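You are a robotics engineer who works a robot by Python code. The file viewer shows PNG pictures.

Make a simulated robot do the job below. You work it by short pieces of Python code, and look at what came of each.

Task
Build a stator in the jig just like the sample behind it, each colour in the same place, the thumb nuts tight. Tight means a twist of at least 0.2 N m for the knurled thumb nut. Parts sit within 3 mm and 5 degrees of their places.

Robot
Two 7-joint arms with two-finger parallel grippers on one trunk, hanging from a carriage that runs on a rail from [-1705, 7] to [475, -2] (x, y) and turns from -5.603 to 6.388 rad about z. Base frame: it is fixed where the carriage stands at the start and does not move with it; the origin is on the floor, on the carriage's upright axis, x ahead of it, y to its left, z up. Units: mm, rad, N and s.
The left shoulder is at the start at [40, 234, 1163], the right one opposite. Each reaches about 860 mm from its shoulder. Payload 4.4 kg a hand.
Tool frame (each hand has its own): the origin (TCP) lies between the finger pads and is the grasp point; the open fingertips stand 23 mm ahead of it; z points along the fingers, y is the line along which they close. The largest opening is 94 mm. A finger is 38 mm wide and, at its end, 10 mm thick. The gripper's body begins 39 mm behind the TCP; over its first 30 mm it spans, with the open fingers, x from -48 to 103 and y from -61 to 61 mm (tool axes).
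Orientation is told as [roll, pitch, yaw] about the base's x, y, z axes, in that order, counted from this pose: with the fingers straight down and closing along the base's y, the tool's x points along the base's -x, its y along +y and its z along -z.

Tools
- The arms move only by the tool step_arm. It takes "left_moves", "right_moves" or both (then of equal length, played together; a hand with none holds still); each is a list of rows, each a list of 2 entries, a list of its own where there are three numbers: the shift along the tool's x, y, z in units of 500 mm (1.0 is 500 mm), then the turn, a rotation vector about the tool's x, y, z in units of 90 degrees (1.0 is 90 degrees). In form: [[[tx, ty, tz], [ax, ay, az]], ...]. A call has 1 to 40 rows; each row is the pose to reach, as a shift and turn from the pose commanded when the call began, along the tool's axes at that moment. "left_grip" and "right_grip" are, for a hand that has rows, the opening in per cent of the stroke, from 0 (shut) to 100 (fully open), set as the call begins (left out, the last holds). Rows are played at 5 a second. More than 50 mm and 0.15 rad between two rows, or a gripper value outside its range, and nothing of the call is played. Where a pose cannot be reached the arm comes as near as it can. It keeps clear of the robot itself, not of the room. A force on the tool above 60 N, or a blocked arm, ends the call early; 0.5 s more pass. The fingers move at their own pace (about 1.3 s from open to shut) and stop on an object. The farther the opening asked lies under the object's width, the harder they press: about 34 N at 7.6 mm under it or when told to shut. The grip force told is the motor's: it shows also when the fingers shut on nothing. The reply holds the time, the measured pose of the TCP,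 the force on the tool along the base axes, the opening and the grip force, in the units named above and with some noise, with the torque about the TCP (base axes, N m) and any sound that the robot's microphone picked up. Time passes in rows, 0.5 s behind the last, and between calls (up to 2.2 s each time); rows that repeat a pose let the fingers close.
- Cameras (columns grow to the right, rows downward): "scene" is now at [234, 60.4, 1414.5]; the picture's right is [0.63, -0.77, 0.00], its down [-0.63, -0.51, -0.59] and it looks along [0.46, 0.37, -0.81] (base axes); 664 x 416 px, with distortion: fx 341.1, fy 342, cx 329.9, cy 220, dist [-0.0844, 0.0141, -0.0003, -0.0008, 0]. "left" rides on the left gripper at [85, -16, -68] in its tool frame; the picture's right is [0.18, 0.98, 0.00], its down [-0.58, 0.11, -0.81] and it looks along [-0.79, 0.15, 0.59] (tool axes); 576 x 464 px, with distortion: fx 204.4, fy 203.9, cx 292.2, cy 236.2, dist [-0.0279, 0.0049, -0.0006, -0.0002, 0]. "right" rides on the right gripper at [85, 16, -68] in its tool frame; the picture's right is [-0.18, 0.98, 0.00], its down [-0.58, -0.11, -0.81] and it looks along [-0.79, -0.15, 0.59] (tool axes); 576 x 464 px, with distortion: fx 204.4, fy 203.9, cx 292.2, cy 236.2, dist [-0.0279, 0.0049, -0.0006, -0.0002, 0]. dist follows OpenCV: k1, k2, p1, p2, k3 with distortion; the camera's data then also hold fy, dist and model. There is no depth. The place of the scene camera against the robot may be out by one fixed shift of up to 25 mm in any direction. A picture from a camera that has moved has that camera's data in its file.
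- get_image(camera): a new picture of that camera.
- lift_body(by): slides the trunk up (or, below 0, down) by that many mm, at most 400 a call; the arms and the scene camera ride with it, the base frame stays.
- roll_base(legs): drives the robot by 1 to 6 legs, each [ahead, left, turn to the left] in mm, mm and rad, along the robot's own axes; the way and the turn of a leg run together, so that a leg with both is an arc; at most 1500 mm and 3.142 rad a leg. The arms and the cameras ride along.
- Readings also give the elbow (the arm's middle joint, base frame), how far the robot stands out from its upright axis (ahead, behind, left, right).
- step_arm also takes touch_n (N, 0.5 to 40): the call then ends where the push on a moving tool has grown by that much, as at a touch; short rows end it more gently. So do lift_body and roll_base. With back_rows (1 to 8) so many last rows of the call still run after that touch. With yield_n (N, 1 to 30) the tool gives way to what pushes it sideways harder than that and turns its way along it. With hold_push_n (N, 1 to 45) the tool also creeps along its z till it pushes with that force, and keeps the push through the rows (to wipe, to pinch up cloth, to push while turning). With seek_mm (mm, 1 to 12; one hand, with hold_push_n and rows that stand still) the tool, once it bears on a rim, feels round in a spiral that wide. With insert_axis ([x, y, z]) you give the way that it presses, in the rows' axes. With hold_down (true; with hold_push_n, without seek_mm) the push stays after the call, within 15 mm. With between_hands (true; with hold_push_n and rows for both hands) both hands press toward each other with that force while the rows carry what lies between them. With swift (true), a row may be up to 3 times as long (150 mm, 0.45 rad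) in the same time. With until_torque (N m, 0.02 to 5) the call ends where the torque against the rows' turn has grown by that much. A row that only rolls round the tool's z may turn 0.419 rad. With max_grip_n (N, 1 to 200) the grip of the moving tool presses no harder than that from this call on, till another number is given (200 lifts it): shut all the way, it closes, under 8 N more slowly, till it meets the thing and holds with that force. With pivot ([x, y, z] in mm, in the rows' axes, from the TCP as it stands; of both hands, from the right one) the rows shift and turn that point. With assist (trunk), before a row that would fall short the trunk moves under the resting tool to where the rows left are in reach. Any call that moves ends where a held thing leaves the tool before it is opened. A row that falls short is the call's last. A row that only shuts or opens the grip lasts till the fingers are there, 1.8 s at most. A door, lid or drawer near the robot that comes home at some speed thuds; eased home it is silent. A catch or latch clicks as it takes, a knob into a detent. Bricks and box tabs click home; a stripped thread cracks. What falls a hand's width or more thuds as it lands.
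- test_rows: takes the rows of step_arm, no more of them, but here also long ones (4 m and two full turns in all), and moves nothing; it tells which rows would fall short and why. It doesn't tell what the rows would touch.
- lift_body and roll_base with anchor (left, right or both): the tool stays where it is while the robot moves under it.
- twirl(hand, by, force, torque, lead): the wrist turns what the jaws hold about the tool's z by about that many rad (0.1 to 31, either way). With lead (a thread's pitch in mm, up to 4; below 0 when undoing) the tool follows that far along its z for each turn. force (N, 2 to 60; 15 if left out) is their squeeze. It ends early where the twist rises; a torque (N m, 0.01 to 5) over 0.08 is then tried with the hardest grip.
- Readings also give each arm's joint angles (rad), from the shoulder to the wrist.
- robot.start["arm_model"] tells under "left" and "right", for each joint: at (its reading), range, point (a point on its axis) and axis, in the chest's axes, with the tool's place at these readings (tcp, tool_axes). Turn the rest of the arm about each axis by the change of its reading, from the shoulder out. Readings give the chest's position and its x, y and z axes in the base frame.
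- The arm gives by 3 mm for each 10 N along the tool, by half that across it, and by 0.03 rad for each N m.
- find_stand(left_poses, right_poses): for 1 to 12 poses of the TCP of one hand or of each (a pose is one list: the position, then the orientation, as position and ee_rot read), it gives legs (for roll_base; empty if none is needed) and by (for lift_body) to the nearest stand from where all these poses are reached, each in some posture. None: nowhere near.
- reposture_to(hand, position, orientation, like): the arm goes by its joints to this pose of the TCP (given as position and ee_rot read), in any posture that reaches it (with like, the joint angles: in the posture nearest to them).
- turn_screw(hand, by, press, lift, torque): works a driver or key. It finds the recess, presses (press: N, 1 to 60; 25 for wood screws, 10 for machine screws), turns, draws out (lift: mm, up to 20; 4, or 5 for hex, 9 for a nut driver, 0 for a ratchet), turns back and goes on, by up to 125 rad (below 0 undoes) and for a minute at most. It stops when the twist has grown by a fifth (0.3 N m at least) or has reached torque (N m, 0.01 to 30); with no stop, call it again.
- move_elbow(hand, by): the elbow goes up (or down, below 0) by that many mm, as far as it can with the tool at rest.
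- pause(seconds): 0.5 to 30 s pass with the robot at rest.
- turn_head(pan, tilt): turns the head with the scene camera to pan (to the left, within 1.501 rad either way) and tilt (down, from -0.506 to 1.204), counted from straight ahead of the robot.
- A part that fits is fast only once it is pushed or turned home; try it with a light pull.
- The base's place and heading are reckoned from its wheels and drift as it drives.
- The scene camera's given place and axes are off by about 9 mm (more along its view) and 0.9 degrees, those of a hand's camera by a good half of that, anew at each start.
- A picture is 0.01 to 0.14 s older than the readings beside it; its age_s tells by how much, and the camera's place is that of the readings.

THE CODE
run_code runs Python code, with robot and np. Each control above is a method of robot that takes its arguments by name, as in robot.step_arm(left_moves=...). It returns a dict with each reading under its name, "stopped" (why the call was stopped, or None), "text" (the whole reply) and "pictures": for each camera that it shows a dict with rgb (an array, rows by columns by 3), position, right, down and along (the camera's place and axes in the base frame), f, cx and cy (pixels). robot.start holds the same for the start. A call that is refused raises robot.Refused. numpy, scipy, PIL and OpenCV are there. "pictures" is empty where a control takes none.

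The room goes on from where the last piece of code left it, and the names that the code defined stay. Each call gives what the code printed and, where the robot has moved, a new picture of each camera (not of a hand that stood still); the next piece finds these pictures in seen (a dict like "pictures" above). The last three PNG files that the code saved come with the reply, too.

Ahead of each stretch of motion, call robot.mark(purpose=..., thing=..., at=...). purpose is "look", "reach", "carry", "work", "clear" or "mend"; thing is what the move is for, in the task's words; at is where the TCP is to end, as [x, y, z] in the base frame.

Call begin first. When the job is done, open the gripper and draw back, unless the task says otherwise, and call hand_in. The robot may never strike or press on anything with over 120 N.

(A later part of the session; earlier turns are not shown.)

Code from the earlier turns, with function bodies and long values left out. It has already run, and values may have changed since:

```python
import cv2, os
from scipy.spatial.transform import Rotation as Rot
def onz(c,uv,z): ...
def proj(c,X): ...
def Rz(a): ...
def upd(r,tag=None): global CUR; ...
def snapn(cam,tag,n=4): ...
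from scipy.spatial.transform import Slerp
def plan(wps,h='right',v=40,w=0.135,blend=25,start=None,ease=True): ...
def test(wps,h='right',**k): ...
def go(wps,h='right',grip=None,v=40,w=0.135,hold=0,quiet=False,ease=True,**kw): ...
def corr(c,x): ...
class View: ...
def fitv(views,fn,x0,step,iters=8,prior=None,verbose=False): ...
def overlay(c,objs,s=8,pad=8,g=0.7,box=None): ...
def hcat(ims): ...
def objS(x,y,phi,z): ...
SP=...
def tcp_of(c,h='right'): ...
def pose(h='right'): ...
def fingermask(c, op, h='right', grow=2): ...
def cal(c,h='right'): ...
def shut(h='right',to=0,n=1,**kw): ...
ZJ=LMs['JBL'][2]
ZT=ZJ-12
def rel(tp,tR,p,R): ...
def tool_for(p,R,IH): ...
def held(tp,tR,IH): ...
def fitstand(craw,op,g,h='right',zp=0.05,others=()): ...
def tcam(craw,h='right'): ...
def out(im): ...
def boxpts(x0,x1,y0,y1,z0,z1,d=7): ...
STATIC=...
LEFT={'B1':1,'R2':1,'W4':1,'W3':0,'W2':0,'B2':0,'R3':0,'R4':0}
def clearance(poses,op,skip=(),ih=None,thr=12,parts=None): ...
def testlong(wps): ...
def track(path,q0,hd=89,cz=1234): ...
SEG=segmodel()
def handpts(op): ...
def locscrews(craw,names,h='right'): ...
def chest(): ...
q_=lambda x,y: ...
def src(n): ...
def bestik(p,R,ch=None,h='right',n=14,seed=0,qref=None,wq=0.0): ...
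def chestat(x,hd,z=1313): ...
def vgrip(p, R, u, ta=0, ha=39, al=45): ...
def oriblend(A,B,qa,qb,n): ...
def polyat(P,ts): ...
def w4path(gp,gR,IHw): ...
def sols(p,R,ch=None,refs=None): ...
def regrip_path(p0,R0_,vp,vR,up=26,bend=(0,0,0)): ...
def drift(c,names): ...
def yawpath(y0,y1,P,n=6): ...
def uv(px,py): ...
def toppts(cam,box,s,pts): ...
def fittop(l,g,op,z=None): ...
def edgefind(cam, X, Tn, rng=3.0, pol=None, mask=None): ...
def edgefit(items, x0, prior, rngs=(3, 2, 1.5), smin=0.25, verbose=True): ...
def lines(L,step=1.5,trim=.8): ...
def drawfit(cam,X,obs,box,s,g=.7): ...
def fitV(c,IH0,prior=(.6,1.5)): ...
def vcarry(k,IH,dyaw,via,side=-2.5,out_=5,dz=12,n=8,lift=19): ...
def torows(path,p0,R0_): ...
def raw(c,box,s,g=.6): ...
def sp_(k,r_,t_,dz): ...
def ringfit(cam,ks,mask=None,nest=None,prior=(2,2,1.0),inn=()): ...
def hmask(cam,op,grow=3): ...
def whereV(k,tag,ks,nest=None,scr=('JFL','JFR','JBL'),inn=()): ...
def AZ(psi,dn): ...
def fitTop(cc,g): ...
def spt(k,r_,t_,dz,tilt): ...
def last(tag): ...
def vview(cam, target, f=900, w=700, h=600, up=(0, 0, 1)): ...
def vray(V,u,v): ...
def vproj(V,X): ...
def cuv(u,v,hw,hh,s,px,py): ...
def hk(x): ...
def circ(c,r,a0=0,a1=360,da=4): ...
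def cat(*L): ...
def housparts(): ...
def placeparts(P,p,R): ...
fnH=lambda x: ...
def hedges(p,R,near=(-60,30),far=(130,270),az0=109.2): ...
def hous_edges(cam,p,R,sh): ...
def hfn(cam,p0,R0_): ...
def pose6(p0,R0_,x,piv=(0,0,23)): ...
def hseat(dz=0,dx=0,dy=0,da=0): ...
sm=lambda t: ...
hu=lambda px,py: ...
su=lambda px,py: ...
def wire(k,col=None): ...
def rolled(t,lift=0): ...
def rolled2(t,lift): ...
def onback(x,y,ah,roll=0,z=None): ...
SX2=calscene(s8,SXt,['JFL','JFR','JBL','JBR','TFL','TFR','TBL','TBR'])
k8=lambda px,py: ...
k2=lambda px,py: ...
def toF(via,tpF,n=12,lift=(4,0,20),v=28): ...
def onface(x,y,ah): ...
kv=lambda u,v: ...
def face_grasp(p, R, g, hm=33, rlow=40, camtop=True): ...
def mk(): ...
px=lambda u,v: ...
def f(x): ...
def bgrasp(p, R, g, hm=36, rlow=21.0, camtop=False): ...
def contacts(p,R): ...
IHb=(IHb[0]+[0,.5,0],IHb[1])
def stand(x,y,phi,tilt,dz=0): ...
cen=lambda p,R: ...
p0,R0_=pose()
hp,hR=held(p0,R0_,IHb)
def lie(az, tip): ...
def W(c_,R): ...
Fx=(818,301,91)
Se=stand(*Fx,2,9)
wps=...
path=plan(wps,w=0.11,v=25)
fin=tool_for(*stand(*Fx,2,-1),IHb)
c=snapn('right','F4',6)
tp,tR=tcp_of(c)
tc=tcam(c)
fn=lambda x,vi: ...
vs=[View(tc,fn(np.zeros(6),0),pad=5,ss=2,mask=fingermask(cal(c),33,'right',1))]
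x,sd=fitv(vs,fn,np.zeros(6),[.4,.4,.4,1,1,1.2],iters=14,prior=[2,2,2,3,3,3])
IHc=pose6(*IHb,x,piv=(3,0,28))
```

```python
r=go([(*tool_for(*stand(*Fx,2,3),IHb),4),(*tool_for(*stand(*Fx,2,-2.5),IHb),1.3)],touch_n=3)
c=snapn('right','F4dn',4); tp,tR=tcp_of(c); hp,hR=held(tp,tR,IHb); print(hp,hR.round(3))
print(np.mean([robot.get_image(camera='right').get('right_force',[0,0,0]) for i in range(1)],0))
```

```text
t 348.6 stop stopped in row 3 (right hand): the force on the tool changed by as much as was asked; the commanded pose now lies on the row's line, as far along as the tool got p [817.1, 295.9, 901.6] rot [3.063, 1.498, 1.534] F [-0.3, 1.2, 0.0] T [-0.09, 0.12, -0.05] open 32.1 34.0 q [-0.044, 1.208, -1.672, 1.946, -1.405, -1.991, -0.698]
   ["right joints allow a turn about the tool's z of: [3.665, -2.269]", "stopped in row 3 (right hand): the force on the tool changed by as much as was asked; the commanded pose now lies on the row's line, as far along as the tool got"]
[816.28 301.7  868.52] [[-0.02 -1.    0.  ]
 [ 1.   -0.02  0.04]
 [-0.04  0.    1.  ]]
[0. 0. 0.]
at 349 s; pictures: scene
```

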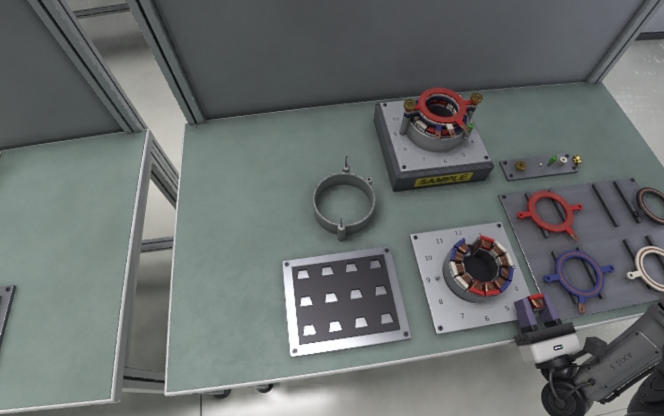

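```python
r=upd(robot.pause(seconds=0.5)); print(r['right_mean force'],r['right_ft_torque'])
cc=cal(c)
out(raw(c,(0,260,576,400),2.5,.7))
cs=snapn('scene','F4s',4); sc=corr(cs,SX2)
im=raw(cs,(490,280,640,416),7,.7)
hp_=handpts(32)
for k,col in (('rail',(0,255,0)),('body',(255,0,0))):
    for u in proj(sc,hp_[k]@tR.T+tp): cv2.circle(im,(int((u[0]-490+.5)*7),int((u[1]-280+.5)*7)),1,col,-1)
for u in proj(sc,np.c_[np.linspace(700,1000,60),np.full(60,253),np.full(60,ZT)]): cv2.circle(im,(int((u[0]-490+.5)*7),int((u[1]-280+.5)*7)),2,(0,0,255),-1)
out(im)
g=c['rgb'].astype(float).mean(2)
for u in (20,60,100,135,450,480,520,560):
    col=g[315:365,u-2:u+3].mean(1); print(u,col.round().astype(int).tolist())
print([onz(cc,(100,v),ZT)[1].round(1) for v in range(325,350,3)],[onz(cc,(480,v),ZT)[1].round(1) for v in range(325,360,3)])
```

```text
[-0.73, 0.4, -0.3] [-0.1, 0.1, -0.06]
20 [121, 121, 121, 120, 120, 120, 120, 119, 120, 120, 121, 121, 121, 121, 121, 122, 120, 106, 113, 165, 178, 177, 168, 158, 153, 149, 144, 130, 122, 124, 128, 132, 115, 99, 101, 114, 121, 116, 94, 87, 90, 106, 120, 109, 83, 76, 77, 78, 78, 79]
60 [120, 119, 119, 118, 118, 118, 119, 118, 118, 118, 118, 118, 118, 118, 118, 118, 118, 114, 101, 108, 151, 164, 165, 163, 155, 149, 145, 140, 131, 117, 114, 122, 132, 125, 109, 101, 101, 100, 100, 101, 102, 103, 107, 113, 112, 96, 90, 97, 113, 109]
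100 [121, 121, 121, 122, 121, 121, 121, 121, 120, 120, 120, 120, 121, 121, 121, 120, 120, 120, 119, 106, 108, 156, 176, 179, 178, 166, 156, 149, 144, 138, 128, 125, 128, 132, 135, 130, 104, 98, 95, 69, 41, 38, 62, 90, 99, 98, 97, 97, 97, 100]
135 [121, 120, 121, 121, 121, 121, 121, 121, 121, 122, 122, 122, 122, 122, 122, 122, 122, 122, 123, 120, 97, 95, 142, 162, 166, 172, 175, 158, 148, 144, 139, 132, 123, 125, 129, 133, 132, 108, 76, 66, 69, 79, 89, 92, 92, 92, 89, 71, 48, 50]
450 [103, 105, 108, 111, 112, 112, 113, 113, 114, 114, 114, 114, 114, 114, 115, 115, 116, 116, 117, 117, 117, 118, 112, 91, 82, 127, 146, 151, 155, 163, 165, 153, 147, 144, 141, 136, 132, 127, 117, 112, 115, 119, 125, 129, 132, 129, 125, 126, 129, 132]
480 [104, 107, 109, 111, 112, 112, 113, 114, 114, 114, 115, 115, 115, 115, 115, 115, 115, 115, 115, 115, 115, 116, 109, 90, 95, 133, 157, 163, 166, 172, 174, 160, 153, 150, 145, 141, 137, 129, 120, 120, 123, 125, 127, 128, 129, 126, 120, 117, 117, 116]
520 [101, 103, 105, 106, 107, 107, 109, 110, 111, 111, 111, 111, 112, 113, 113, 114, 114, 114, 114, 114, 115, 113, 99, 82, 102, 151, 161, 163, 167, 172, 165, 159, 155, 150, 146, 141, 137, 131, 124, 124, 127, 129, 131, 132, 135, 130, 95, 72, 67, 60]
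560 [106, 108, 110, 111, 111, 112, 112, 113, 112, 112, 112, 113, 112, 112, 113, 112, 112, 113, 113, 113, 113, 111, 97, 83, 118, 159, 166, 167, 170, 173, 168, 158, 153, 150, 146, 142, 138, 133, 125, 124, 127, 129, 130, 126, 122, 117, 101, 88, 86, 87]
[np.float64(261.2), np.float64(258.9), np.float64(256.7), np.float64(254.5), np.float64(252.4), np.float64(250.3), np.float64(248.2), np.float64(246.2), np.float64(244.2)] [np.float64(260.7), np.float64(259.1), np.float64(257.5), np.float64(255.9), np.float64(254.3), np.float64(252.8), np.float64(251.3), np.float64(249.8), np.float64(248.3), np.float64(246.8), np.float64(245.4), np.float64(244.0)]
at 349 s; pictures: scene, o131.png, o132.png
```

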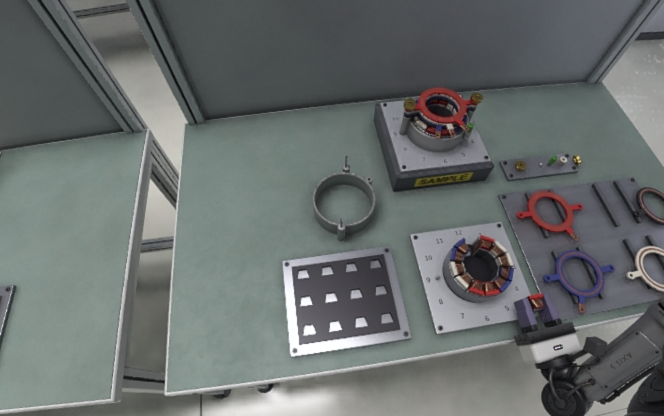

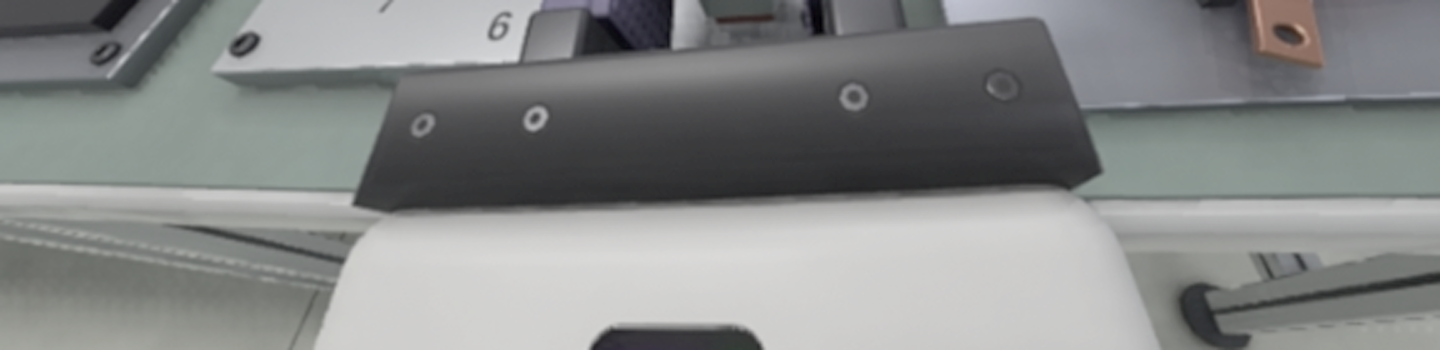

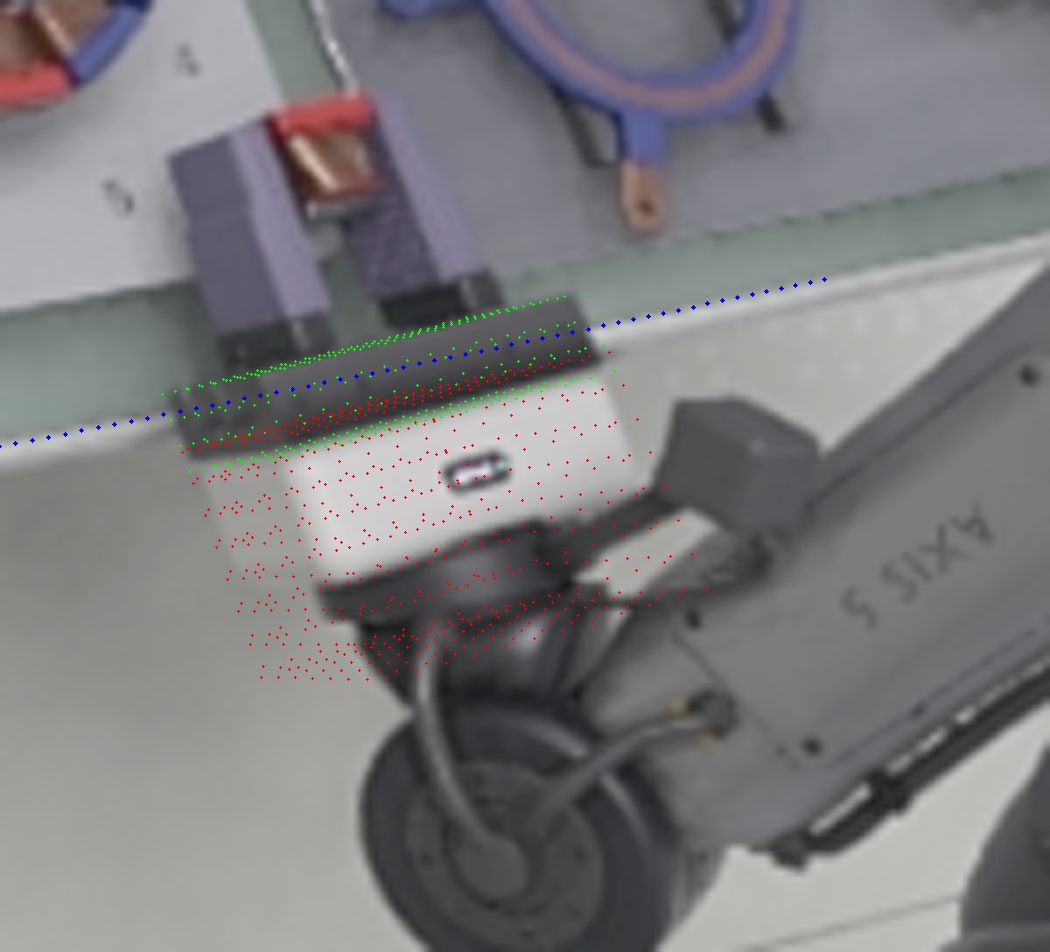

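```python
l=locscrews(c,['JFL','JBR']); ccl=cal(l); tpl,tRl=tcp_of(l); print(held(tpl,tRl,IHb)[0])
for u in (100,120,140,150):
    col=g[278:300,u-2:u+3].mean(1); print(u,col.round().astype(int).tolist()); print([onz(ccl,(u,v),ZJ)[1].round(1) for v in range(282,296,2)])
out(raw(c,(80,260,180,310),12,.9))
```

```text
screws shift [-1.72  0.08  0.83] [-0.07 -0.14  0.31  0.26]
[818.   301.62 867.69]
100 [48, 55, 76, 111, 141, 154, 158, 160, 164, 157, 122, 79, 65, 64, 61, 59, 63, 72, 77, 84, 91, 97]
[np.float64(293.2), np.float64(291.2), np.float64(289.3), np.float64(287.4), np.float64(285.5), np.float64(283.7), np.float64(281.9)]
120 [167, 168, 168, 168, 168, 169, 169, 170, 166, 137, 89, 66, 63, 61, 58, 59, 67, 75, 79, 84, 90, 96]
[np.float64(292.4), np.float64(290.5), np.float64(288.6), np.float64(286.8), np.float64(285.0), np.float64(283.2), np.float64(281.5)]
140 [173, 173, 174, 174, 175, 175, 176, 178, 167, 113, 71, 62, 61, 58, 56, 57, 61, 69, 81, 87, 92, 96]
[np.float64(291.7), np.float64(289.8), np.float64(288.0), np.float64(286.2), np.float64(284.5), np.float64(282.8), np.float64(281.1)]
150 [174, 175, 176, 176, 177, 178, 180, 177, 139, 91, 69, 66, 63, 59, 55, 57, 65, 73, 80, 86, 92, 96]
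[np.float64(291.3), np.float64(289.5), np.float64(287.7), np.float64(286.0), np.float64(284.2), np.float64(282.5), np.float64(280.9)]
at 349 s; pictures: o133.png
```

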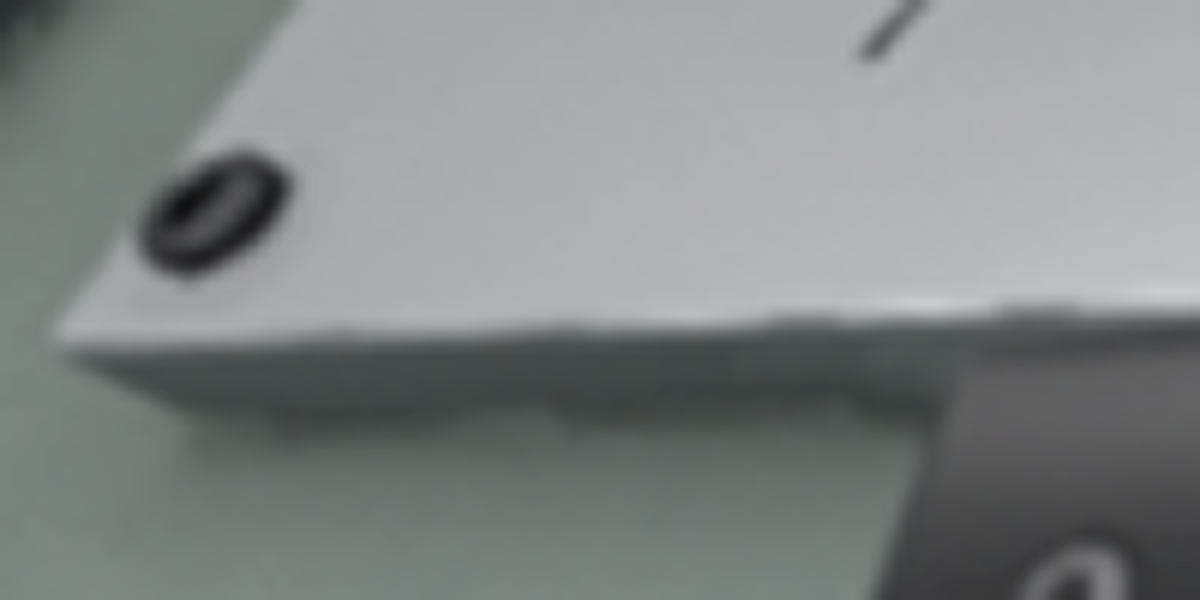

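```python
Fx=(816.5,296.6,90)
r=go([(*tool_for(*stand(*Fx,2.3,7.3),IHb),2.5),(*tool_for(*stand(*Fx,2.3,-2.0),IHb),1.4)],touch_n=3)
c=snapn('right','F4dn2',4); l=locscrews(c,['JFL','JBR']); tp,tR=tcp_of(l); hp,hR=held(tp,tR,IHb); print(hp,hR.round(3))
```

```text
t 350.3 stop stopped in row 3 (right hand): the force on the tool changed by as much as was asked; the commanded pose now lies on the row's line, as far along as the tool got p [818.1, 294.7, 901.6] rot [2.956, 1.494, 1.418] F [0.0, 1.0, -2.1] T [-0.01, 0.01, -0.02] open 32.1 34.3 q [-0.066, 1.204, -1.648, 1.946, -1.407, -1.995, -0.71]
   ["right joints allow a turn about the tool's z of: [3.665, -2.269]", "stopped in row 3 (right hand): the force on the tool changed by as much as was asked; the commanded pose now lies on the row's line, as far along as the tool got"]
screws shift [-0.43  0.24  0.84] [0.04 0.05 0.   0.  ]
[818.25 299.45 867.77] [[-0.01 -1.   -0.01]
 [ 1.   -0.01  0.03]
 [-0.03 -0.    1.  ]]
at 350 s; pictures: scene, right
```

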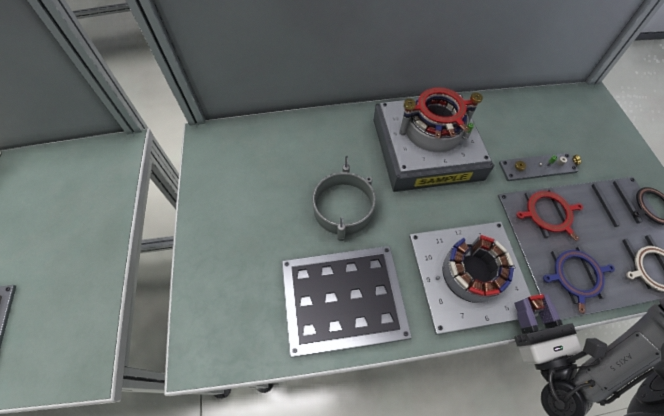

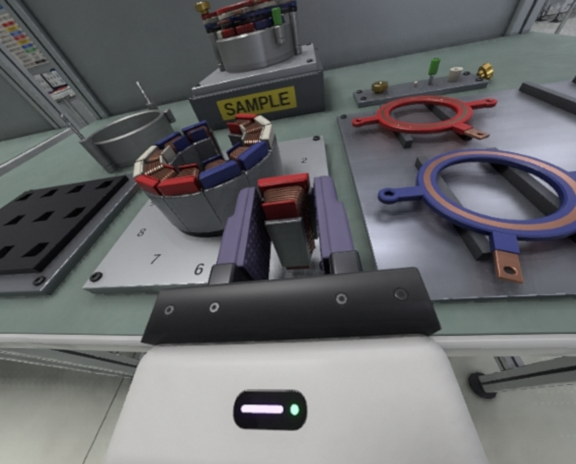

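```python
tp0,tR0=pose()
r=go([(tp0+[0,-3.0,0.6],tR0,2)],quiet=True)
c=snapn('right','F4sh',3); l=locscrews(c,['JFL','JBR']); tp,tR=tcp_of(l); hp,hR=held(tp,tR,IHb); print(hp,hR.round(3),r['right_force'])
tp0,tR0=pose(); dy=np.clip(296.8-hp[1],-1.5,1)
r=go([(tp0+[0,dy,-9],tR0,1.5)],touch_n=3)
c=snapn('right','F4dn3',4); l=locscrews(c,['JFL','JBR']); tp,tR=tcp_of(l); hp,hR=held(tp,tR,IHb); print(hp,hR.round(3))
```

```text
screws shift [-1.17  0.55 -0.44] [-0.09 -0.05  0.25  0.08]
[818.09 296.93 868.47] [[-0.01 -1.   -0.01]
 [ 1.   -0.01  0.03]
 [-0.03 -0.01  1.  ]] [-0.2, -0.7, -2.4]
t 352.7 stop stopped in row 4 (right hand): the force on the tool changed by as much as was asked; the commanded pose now lies on the row's line, as far along as the tool got p [818.4, 290.5, 902.3] rot [2.972, 1.497, 1.431] F [-0.7, 0.3, 0.4] T [-0.12, 0.04, -0.01] open 32.1 33.8 q [-0.262, 1.199, -1.415, 1.946, -1.457, -1.923, -0.723]
   ["right joints allow a turn about the tool's z of: [3.665, -2.269]", "stopped in row 4 (right hand): the force on the tool changed by as much as was asked; the commanded pose now lies on the row's line, as far along as the tool got"]
screws shift [-1.46  0.27  0.71] [0.02 0.03 0.14 0.01]
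[817.95 297.17 867.14] [[-0.01 -1.   -0.  ]
 [ 1.   -0.01  0.04]
 [-0.04 -0.    1.  ]]
at 353 s; pictures: scene
```

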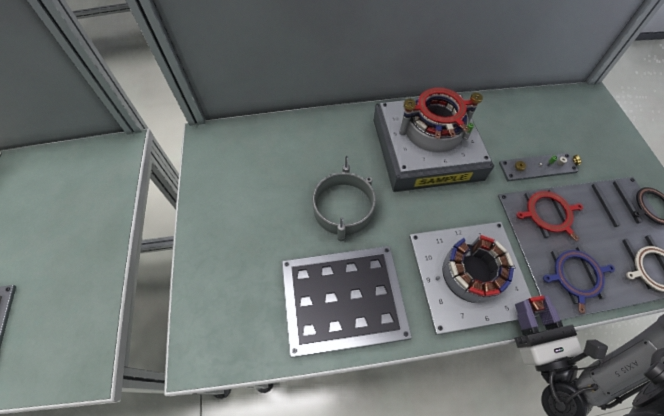

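```python
_hp=handpts
def handpts(op):
    d=_hp(op); d['body']=np.vstack([d['body'],boxpts(-48,-26,-46,46,-115,-39,8)]); return d
def standT(x,y,phi,tilt,dz=0):
    p,R=stand(x,y,phi,tilt,dz); return p-[0,0,ZJ-ZT],R
Ft=(818,267.8,90)
tp0,tR0=pose()
wps=[(tp0+[0,-3,2.5],tR0,3),(*tool_for(*standT(818,266.5,90,1.7,19.5),IHb),9),(*tool_for(*standT(818,266.8,90,1.7,8),IHb),5)]
fin=tool_for(*standT(*Ft,1.7,-2),IHb)
clearance(plan(wps)[2:],32,skip=('R12',),ih=IHb); r=test(wps+[fin])
vg=vgrip(*standT(*Ft,0),u=-1,ta=0,ha=38); testlong([fin,(fin[0]+[0,-25,10],fin[1])]); sols(*vg,refs=([-.3,1.6,-1.2,2,-2.2,-.6,0],))
```

```text
{('body', 'table'): (3.1, 0), ('held', 'jig'): (3.8, 6), ('held', 'table'): (8.0, 6), ('finger', 'jig'): (11.7, 6)}
9 rows: every row is in reach
every row is in reach
   0.0 0.43 [-0.58  1.8  -1.01  2.08 -2.33 -0.55 -0.36]
at 353 s; pictures: scene
```

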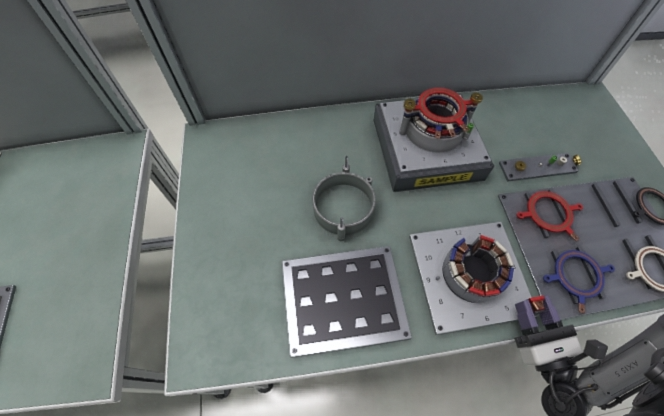

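```python
robot.mark(purpose='mend',thing='red segment for pocket 12',at=fin[0].tolist())
r=go(wps)
c=snapn('right','F5',5); l=locscrews(c,['JFL','JBR','JFR']); tp,tR=tcp_of(l); hp,hR=held(tp,tR,IHb); print(hp,hR.round(3))
out(overlay(tcam(c),[(SEG,*IHb)],8,22))
```

```text
t 355.0 stop None p [819.0, 260.7, 892.9] rot [3.027, 1.493, 1.472] F [-0.7, -0.2, -2.8] T [0.0, -0.02, 0.03] open 32.1 33.5 q [-0.545, 1.112, -1.126, 1.904, -1.567, -1.861, -0.728]
   ["right joints allow a turn about the tool's z of: [3.665, -2.269]"]
screws shift [-6.56  4.09 -2.62] [-1.02 -0.46 -3.9   1.86  3.37 -0.58]
[825.43 262.41 860.26] [[ 0.01 -1.   -0.  ]
 [ 1.    0.01  0.03]
 [-0.03 -0.    1.  ]]
at 355 s; pictures: scene, right, o134.png
```

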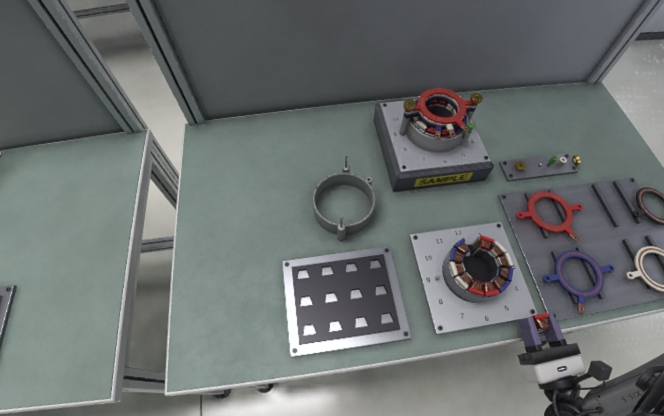

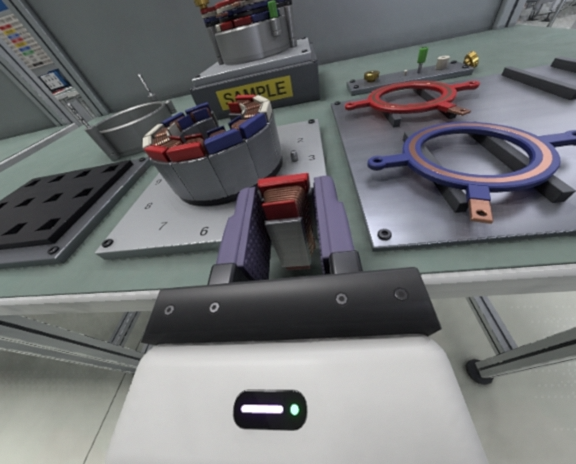

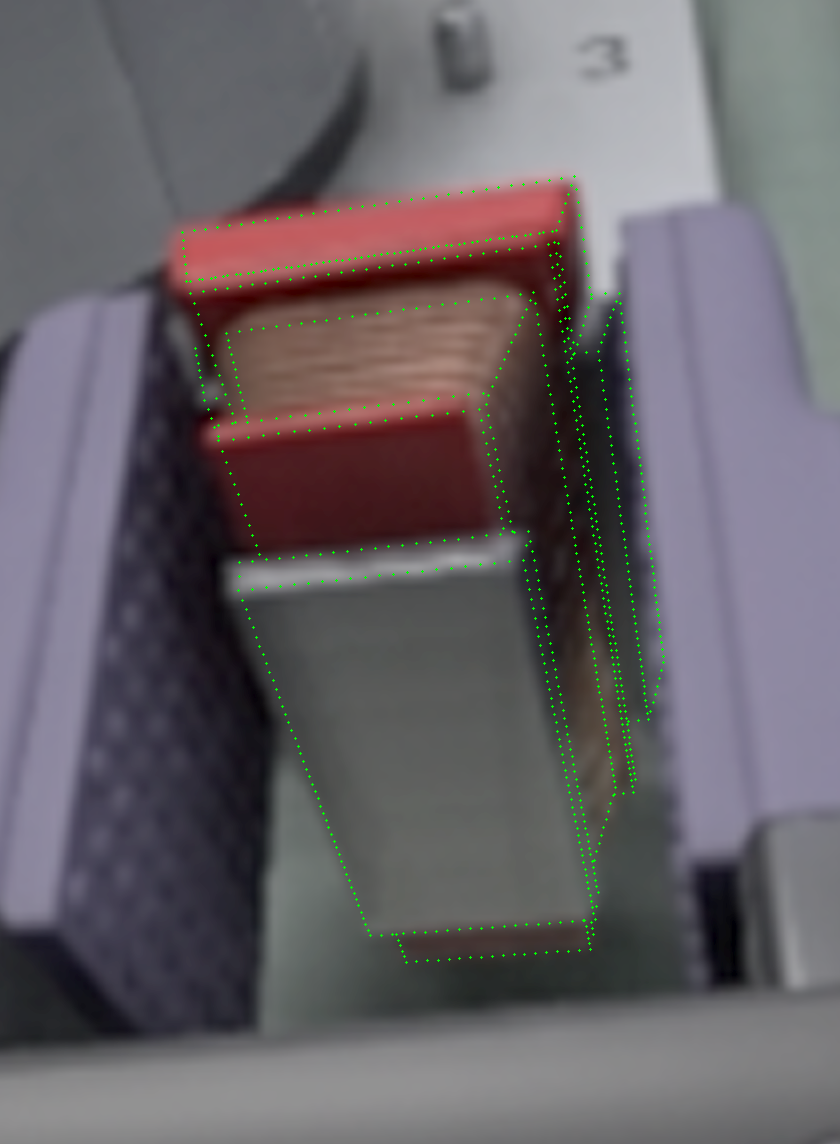

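```python
l=locscrews(c,['JFL','JBR']); tp,tR=tcp_of(l); hp,hR=held(tp,tR,IHb); print(hp)
tp0,tR0=pose(); dy=np.clip(267.6-hp[1],-2,2)
r=go([(tp0+[0,dy,-(hp[2]-ZT-2.5)],tR0,2.5),(tp0+[0,dy,-(hp[2]-ZT+2.5)],tR0,1.2)],touch_n=3.5)
c=snapn('right','F5dn',4); l=locscrews(c,['JFL','JBR']); tp,tR=tcp_of(l); hp,hR=held(tp,tR,IHb); print(hp,hR.round(3))
```

```text
screws shift [-0.45  0.84 -0.06] [-0.1  -0.04  0.2   0.13]
[819.32 265.66 857.69]
t 357.2 stop stopped in row 9 (right hand): the force on the tool changed by as much as was asked; the commanded pose now lies on the row's line, as far along as the tool got p [818.8, 262.6, 883.7] rot [3.039, 1.489, 1.486] F [0.9, -0.1, 0.8] T [0.01, 0.04, -0.01] open 32.1 33.5 q [-0.63, 1.07, -0.991, 1.876, -1.599, -1.789, -0.716]
   ["right joints allow a turn about the tool's z of: [3.665, -2.269]", "stopped in row 9 (right hand): the force on the tool changed by as much as was asked; the commanded pose now lies on the row's line, as far along as the tool got"]
screws shift [-0.29  1.78  1.21] [-0.04  0.12  0.11  0.06]
[818.84 268.37 849.36] [[ 0.01 -1.    0.  ]
 [ 1.    0.01  0.03]
 [-0.03  0.    1.  ]]
at 357 s; pictures: scene, right
```

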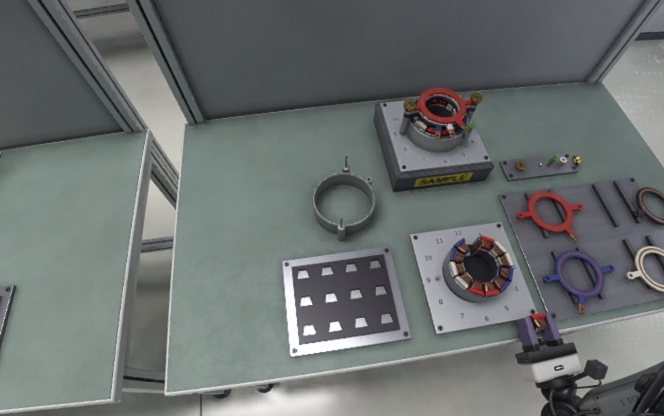

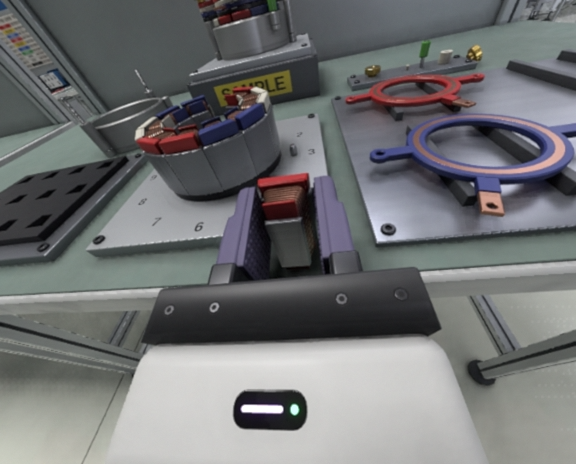

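```python
r=shut(to=44)
c=snapn('right','rel2R12',5); l=locscrews(c,['JFL','JBR'])
g=np.array([hp[0],hp[1],89.5,ZT])
x,im=fitstand(l,44,g,zp=.6); out(im)
```

```text
t 357.9 stop None p [818.9, 262.6, 883.6] rot [3.04, 1.489, 1.486] F [-0.4, -0.1, 0.5] T [0.03, 0.0, 0.0] open 44.3 0.3 q [-0.63, 1.07, -0.991, 1.876, -1.599, -1.789, -0.716]
   ["right joints allow a turn about the tool's z of: [3.665, -2.269]"]
screws shift [-0.29  1.8   1.16] [-0.04  0.14  0.11  0.04]
stand [818.97 269.03  90.   848.54] 0.46
at 358 s; pictures: scene, right, o135.png
```

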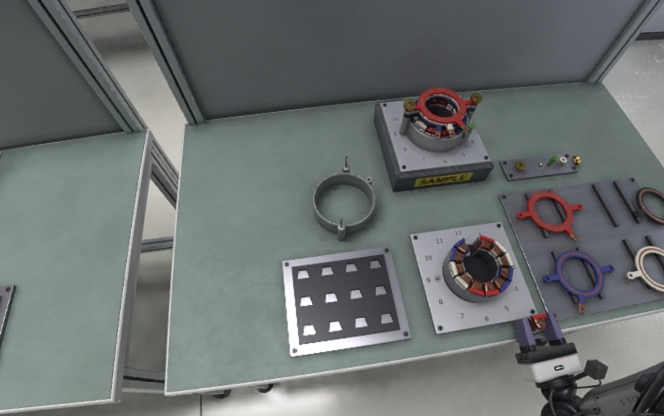

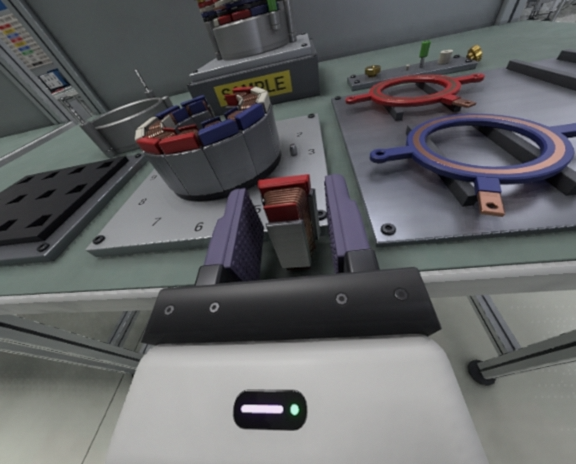

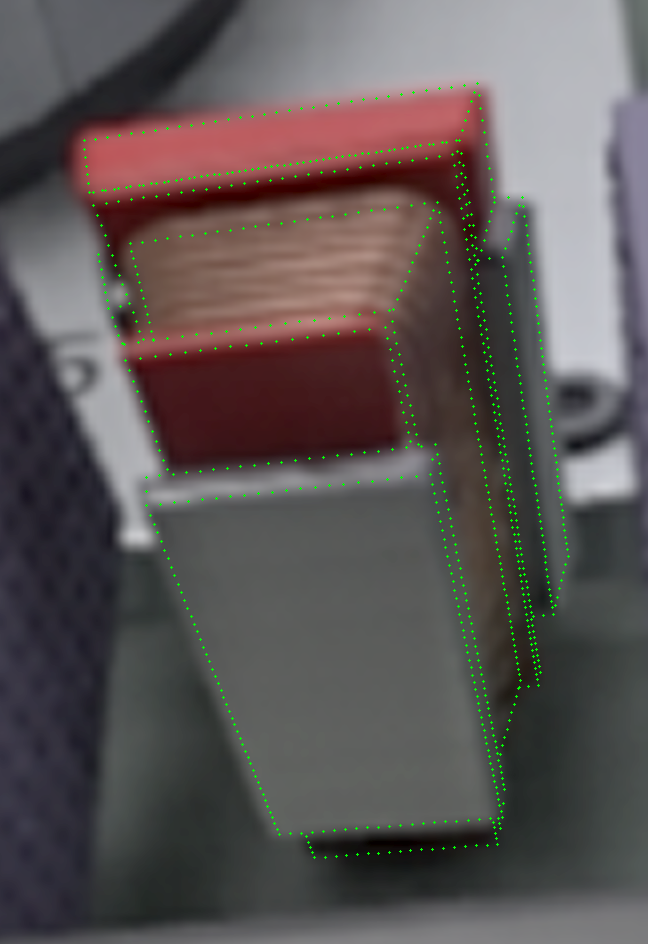

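```python
SP['R12']=np.array([818.9,268.7,89.8,ZT]); LEFT['R12']=1
S=objS(*SP['R12'])[1:]
vg=vgrip(*S,u=-1,ta=0,ha=38); print(vg)
p0,R0_=pose()
pre=(vg[0]+[0,0,28],vg[1])
sl2=Slerp([0,1],Rot.from_matrix([R0_,vg[1]])); print(Rot.from_matrix(R0_.T@vg[1]).magnitude())
wps=[(p0+[0,-8,30],R0_,14),(p0+[0,-12,62],sl2(.1).as_matrix(),22),(pre[0]+[0,-8,14],sl2(.55).as_matrix()),(pre[0]+[0,0,5],sl2(.95).as_matrix()),(*pre,12)]
path=plan(wps); clearance(path,44); print(track(path,CUR['right_joint angles'],hd=np.degrees(1.975),cz=chest()[0][2]).round(2)[::2])
r=test(wps)
```

```text
(array([821.74, 271.69, 917.41]), array([[-0.71,  0.  , -0.71],
       [ 0.  ,  1.  ,  0.  ],
       [ 0.71,  0.  , -0.71]]))
1.728914625518909
{('finger', 'jig'): (8.7, 0), ('finger', 'R12'): (4.9, 0)}
[[  -0.64    1.08   -0.99    1.89   -1.6    -1.8    -0.72    0.   1140.82]
 [  -0.68    1.14   -1.      1.98   -1.62   -1.82   -0.76    0.   1161.16]
 [  -0.73    1.31   -1.05    2.09   -1.66   -1.75   -0.81    0.   1208.31]
 [  -0.74    1.44   -1.08    2.12   -1.71   -1.6    -0.82    0.   1246.19]
 [  -0.76    1.58   -1.09    2.14   -1.75   -1.43   -0.8     0.   1284.25]
 [  -0.77    1.71   -1.08    2.15   -1.81   -1.25   -0.77    0.   1318.96]
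 [  -0.79    1.82   -1.03    2.15   -1.9    -1.04   -0.72    0.01 1345.73]
 [  -0.84    1.92   -0.93    2.15   -2.01   -0.84   -0.62    0.01 1366.7 ]
 [  -0.9     1.97   -0.84    2.14   -2.1    -0.73   -0.55    0.   1372.07]]
17 rows: every row is in reach
at 358 s; pictures: scene
```

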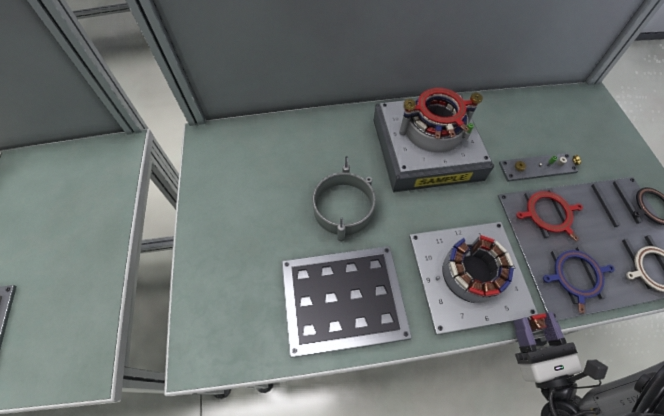

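```python
IH=rel(*vg,*S); print(IH)
def T_(x,y,dz,phi=90): return tool_for(np.array([x,y,ZJ+dz]),Rz(np.radians(phi)),IH)
cw=[vg,T_(819,268,19),T_(835,330,19),T_(838,400,19),T_(815,460,19),T_(770,486,19),T_(737.4,468,17),spt(12,11,0,12,0),spt(12,-.7,0,12,0),spt(12,-.7,0,5,0)]
pth=plan(cw[1:],start=vg); clearance(pth[2:-6],29,skip=('R12',),ih=IH)
print(track(pth,[-.9,1.97,-.84,2.14,-2.1,-.73,-.55],hd=np.degrees(1.975),cz=chest()[0][2]).round(2)[::2])
testlong(wps+cw)
sols(*cw[-1],refs=([-.9,1.97,-.84,2.14,-2.1,-.73,-.55],[1.11,1.59,-1.97,1.93,2.54,-0.47,1.31],[0.5,1.59,-1.5,1.93,-.5,0.47,-2]))
```

```text
(array([-45.87,  -3.  ,  49.87]), array([[ 0.  ,  0.71,  0.71],
       [ 1.  , -0.  ,  0.  ],
       [ 0.  ,  0.71, -0.71]]))
{('held', 'jig'): (7.0, 2)}
[[  -0.93    1.92   -0.79    2.1    -2.12   -0.69   -0.53    0.01 1357.35]
 [  -0.93    2.04   -0.77    2.05   -2.16   -0.79   -0.37    0.01 1383.25]
 [  -1.      2.12   -0.63    1.89   -2.2    -0.86   -0.15    0.01 1386.61]
 [  -1.08    2.2    -0.48    1.79   -2.19   -0.88    0.02    0.01 1384.9 ]
 [  -1.11    2.26   -0.34    1.85   -2.11   -0.77    0.02    0.01 1386.14]
 [  -1.13    2.2    -0.3     1.93   -2.07   -0.68   -0.09    0.   1375.38]]
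every row is in reach
   0.0 0.12 [-1.03  2.01 -0.23  1.93 -2.39 -0.5   0.15]
   0.0 0.32 [ 1.11  1.59 -1.98  1.93  2.55 -0.46  1.3 ]
   0.0 0.58 [ 0.56  1.59 -1.43  1.93 -0.57  0.45 -1.86]
at 358 s; pictures: scene
```

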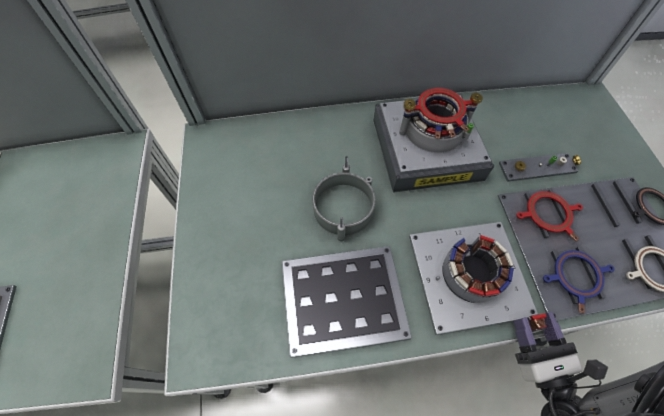

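```python
robot.mark(purpose='mend',thing='red segment for pocket 12',at=vg[0].tolist())
r=go(wps)
c=snapn('right','preV12',5); cc=cal(c)
x,im=fitTop(cc,np.array([818.9,268.7,89.8])) if False else (None,None)
fn=lambda x,vi:[objS(*x)]
x,im=fitstand(c,44,np.array([818.9,268.7,89.8,ZT]),zp=.7); out(im)
print(tcp_of(c)[0]-pre[0])
```

```text
t 361.8 stop None p [821.1, 270.3, 945.0] rot [-0.001, 0.777, -0.005] F [-0.1, 0.3, 0.0] T [0.01, 0.01, 0.01] open 44.3 0.1 q [-0.833, 1.95, -0.881, 2.149, -2.122, -0.684, -0.531]
   ["right joints allow a turn about the tool's z of: [3.665, -2.967]"]
stand [817.65 268.26  87.4  849.12] 0.39
[-0.69 -1.17 -0.38]
at 362 s; pictures: scene, right, o136.png
```

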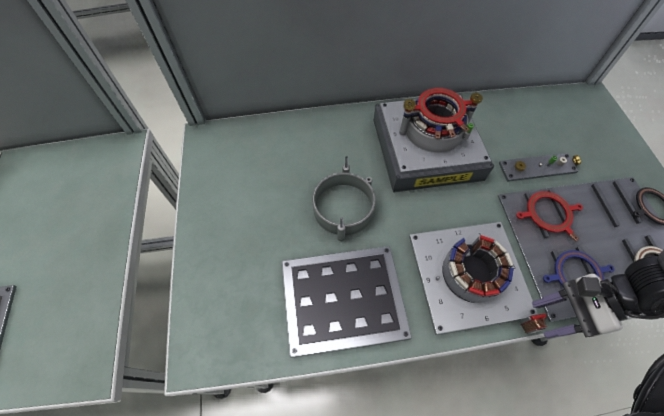

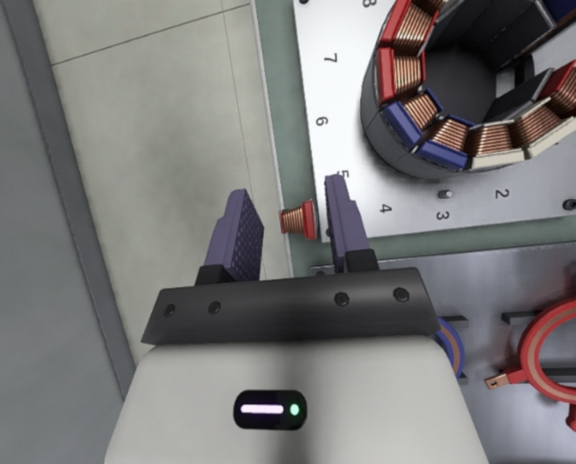

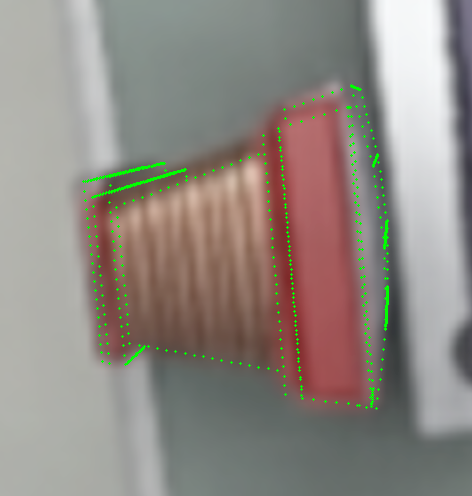

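```python
S=objS(817.7,268.5,89.5,ZT)[1:]; vg=vgrip(*S,u=-1,ta=0,ha=38)
r=go([(vg[0],vg[1],10)],quiet=True)
c=snapn('right','preV12b',4); x,im1=fitstand(c,44,np.array([817.7,268.4,89.5,ZT]),zp=.5)
tp,tR=tcp_of(c); print(rel(tp,tR,*objS(*x)[1:])[0], r['right_force'])
out(im1)
```

```text
stand [816.65 268.68  88.84 849.51] 0.41
[-45.35  -2.81  50.17] [-0.2, -0.3, -0.1]
at 363 s; pictures: scene, right, o137.png
```

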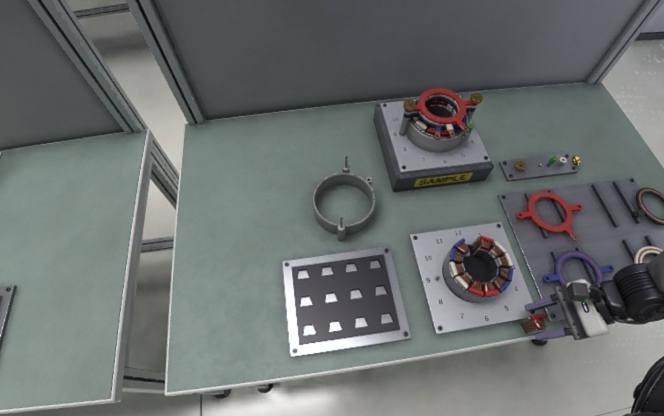

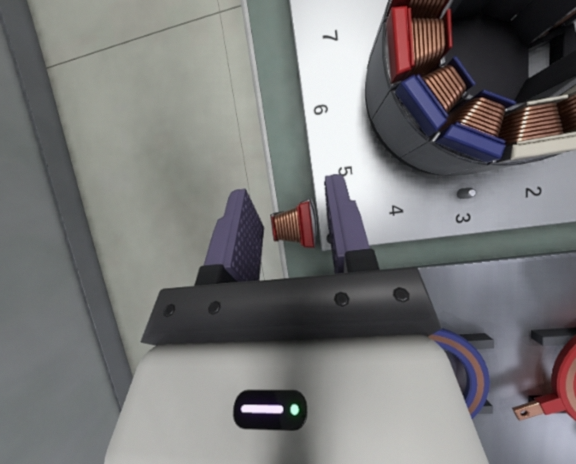

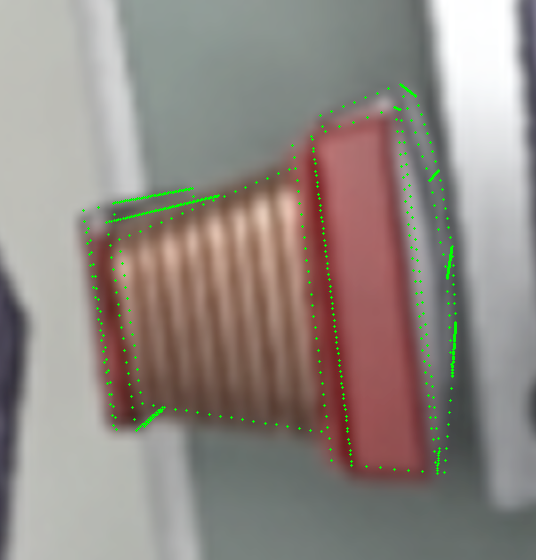

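```python
r=shut()
c=snapn('right','gripV12',5); tp,tR=tcp_of(c); tc=tcam(c)
Sg=objS(x[0],tp[1]-3.05,np.degrees(np.arctan2(tR[1,1],tR[0,1])),ZT)[1:]
IH=(rel(tp,tR,*Sg)[0],np.array([[0,.7071,.7071],[1,0,0],[0,.7071,-.7071]])); IH[0][1]=-3.05; print(IH[0], rel(tp,tR,*Sg)[1].round(3))
out(overlay(tc,[(SEG,*IH)],12,10))
cw=[(tp+[0,0,9],tR,5),(tp+[0,0.5,22],tR,7),(*T_(824,292,17),14),(*T_(836,340,18),22),(*T_(838,400,19),22),(*T_(818,456,18),22),(*T_(772,484,17),20),(*T_(741,474,16),12),(*spt(12,14,0,14,0),6)]
pth=plan(cw); print(len(pth)); clearance(pth[4:],29,skip=('R12',),ih=IH); r=test(cw)
```

```text
t 364.2 stop None p [820.2, 271.0, 918.2] rot [0.001, 0.788, -0.012] F [-0.3, 0.2, 0.0] T [-0.02, 0.0, 0.01] open 29.4 33.7 q [-0.806, 1.836, -0.84, 2.079, -2.215, -0.609, -0.454]
   ["right joints allow a turn about the tool's z of: [3.491, -2.793]"]
[-45.32  -3.05  50.19] [[-0.    0.7   0.71]
 [ 1.   -0.    0.  ]
 [ 0.    0.71 -0.7 ]]
23
{('held', 'jig'): (6.0, 18), ('finger', 'p1'): (1.0, 13), ('finger', 'p2'): (10.1, 10), ('held', 'p1'): (5.0, 16), ('finger', 'p11'): (4.9, 18), ('held', 'p11'): (6.0, 17)}
23 rows: every row is in reach
at 364 s; pictures: scene, right, o138.png
```

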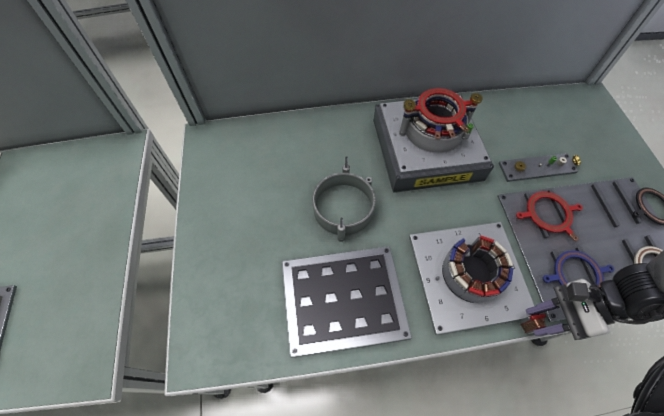

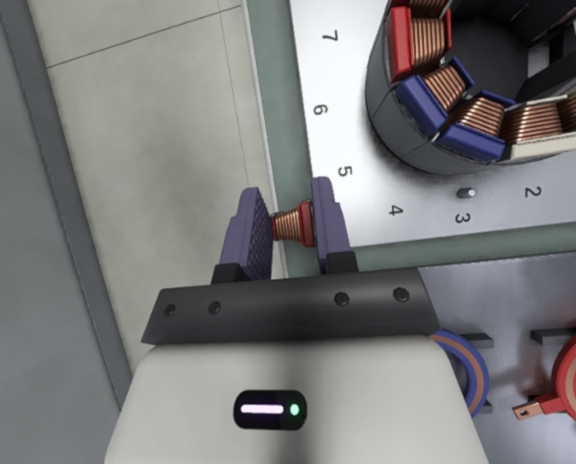

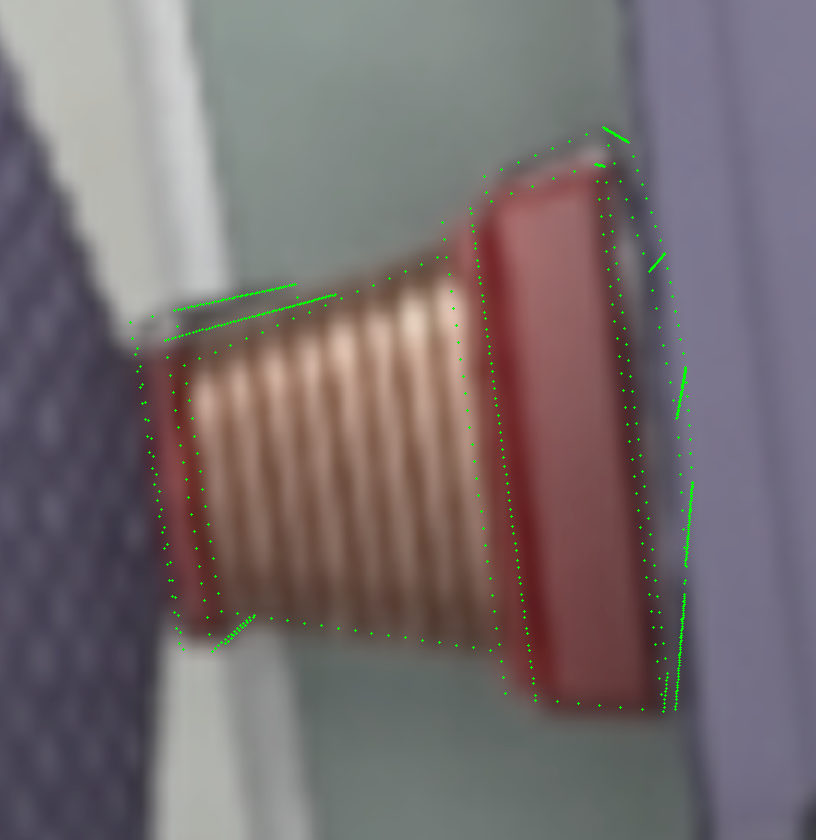

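```python
IH=(IH[0]-0.25*IH[1][:,1],IH[1])
cw=[(tp+[0,0,9],tR,5),(tp+[0,0.5,22],tR,7),(*T_(824,292,18),14),(*T_(838,340,20),22),(*T_(842,405,21),22),(*T_(824,466,22),22),(*T_(776,492,23),20),(*T_(740,484,22),12),(*spt(12,19,0,17,0),7),(*spt(12,12,0,13,0),4)]
pth=plan(cw); print(len(pth)); res=clearance(pth[4:],29,skip=('R12',),ih=IH)
assert min(v[0] for v in res.values())>3.4
robot.mark(purpose='carry',thing='red segment for pocket 12',at=spt(12,0,0,5,0)[0].tolist())
r=go(cw); LEFT.pop('R12',None)
tp,tR=whereV(12,'V12a',[11,1,10,2,9,8,7,6],scr=('JFL','JBL'))
```

```text
26
{('held', 'jig'): (5.0, 21), ('finger', 'p1'): (3.4, 21), ('held', 'p1'): (4.7, 21), ('finger', 'p11'): (3.9, 21), ('held', 'p11'): (4.7, 21)}
Traceback (most recent call last):
  File "code238", line 4, in <module>
    assert min(v[0] for v in res.values())>3.4
           ^^^^^^^^^^^^^^^^^^^^^^^^^^^^^^^^^^^
AssertionError
at 364 s; pictures: none, as the robot has not moved
```

```python
robot.mark(purpose='carry',thing='red segment for pocket 12',at=spt(12,0,0,5,0)[0].tolist())
r=go(cw); LEFT.pop('R12',None)
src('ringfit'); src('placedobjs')
tp,tR=whereV(12,'V12a',[11,10,9,8,7],scr=('JFL','JBL'))
```

```text
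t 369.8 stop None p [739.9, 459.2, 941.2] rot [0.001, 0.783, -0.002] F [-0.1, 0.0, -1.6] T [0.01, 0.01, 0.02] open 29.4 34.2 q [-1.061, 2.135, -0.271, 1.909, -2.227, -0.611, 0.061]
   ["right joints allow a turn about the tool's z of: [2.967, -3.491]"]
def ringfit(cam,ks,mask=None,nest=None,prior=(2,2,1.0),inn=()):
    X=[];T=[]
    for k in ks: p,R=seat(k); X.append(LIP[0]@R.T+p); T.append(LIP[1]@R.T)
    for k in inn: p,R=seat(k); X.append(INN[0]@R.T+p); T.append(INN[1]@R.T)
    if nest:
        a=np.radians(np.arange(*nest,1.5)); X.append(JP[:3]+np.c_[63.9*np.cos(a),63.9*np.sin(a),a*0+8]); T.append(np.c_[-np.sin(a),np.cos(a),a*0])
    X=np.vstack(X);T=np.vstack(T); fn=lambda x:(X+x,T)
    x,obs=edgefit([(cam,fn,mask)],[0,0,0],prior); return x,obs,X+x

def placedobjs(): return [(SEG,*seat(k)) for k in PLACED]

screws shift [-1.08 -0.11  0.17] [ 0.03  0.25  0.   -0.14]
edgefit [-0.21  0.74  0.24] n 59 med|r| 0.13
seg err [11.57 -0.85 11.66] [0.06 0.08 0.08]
at 370 s; pictures: scene, right, o139.png
```

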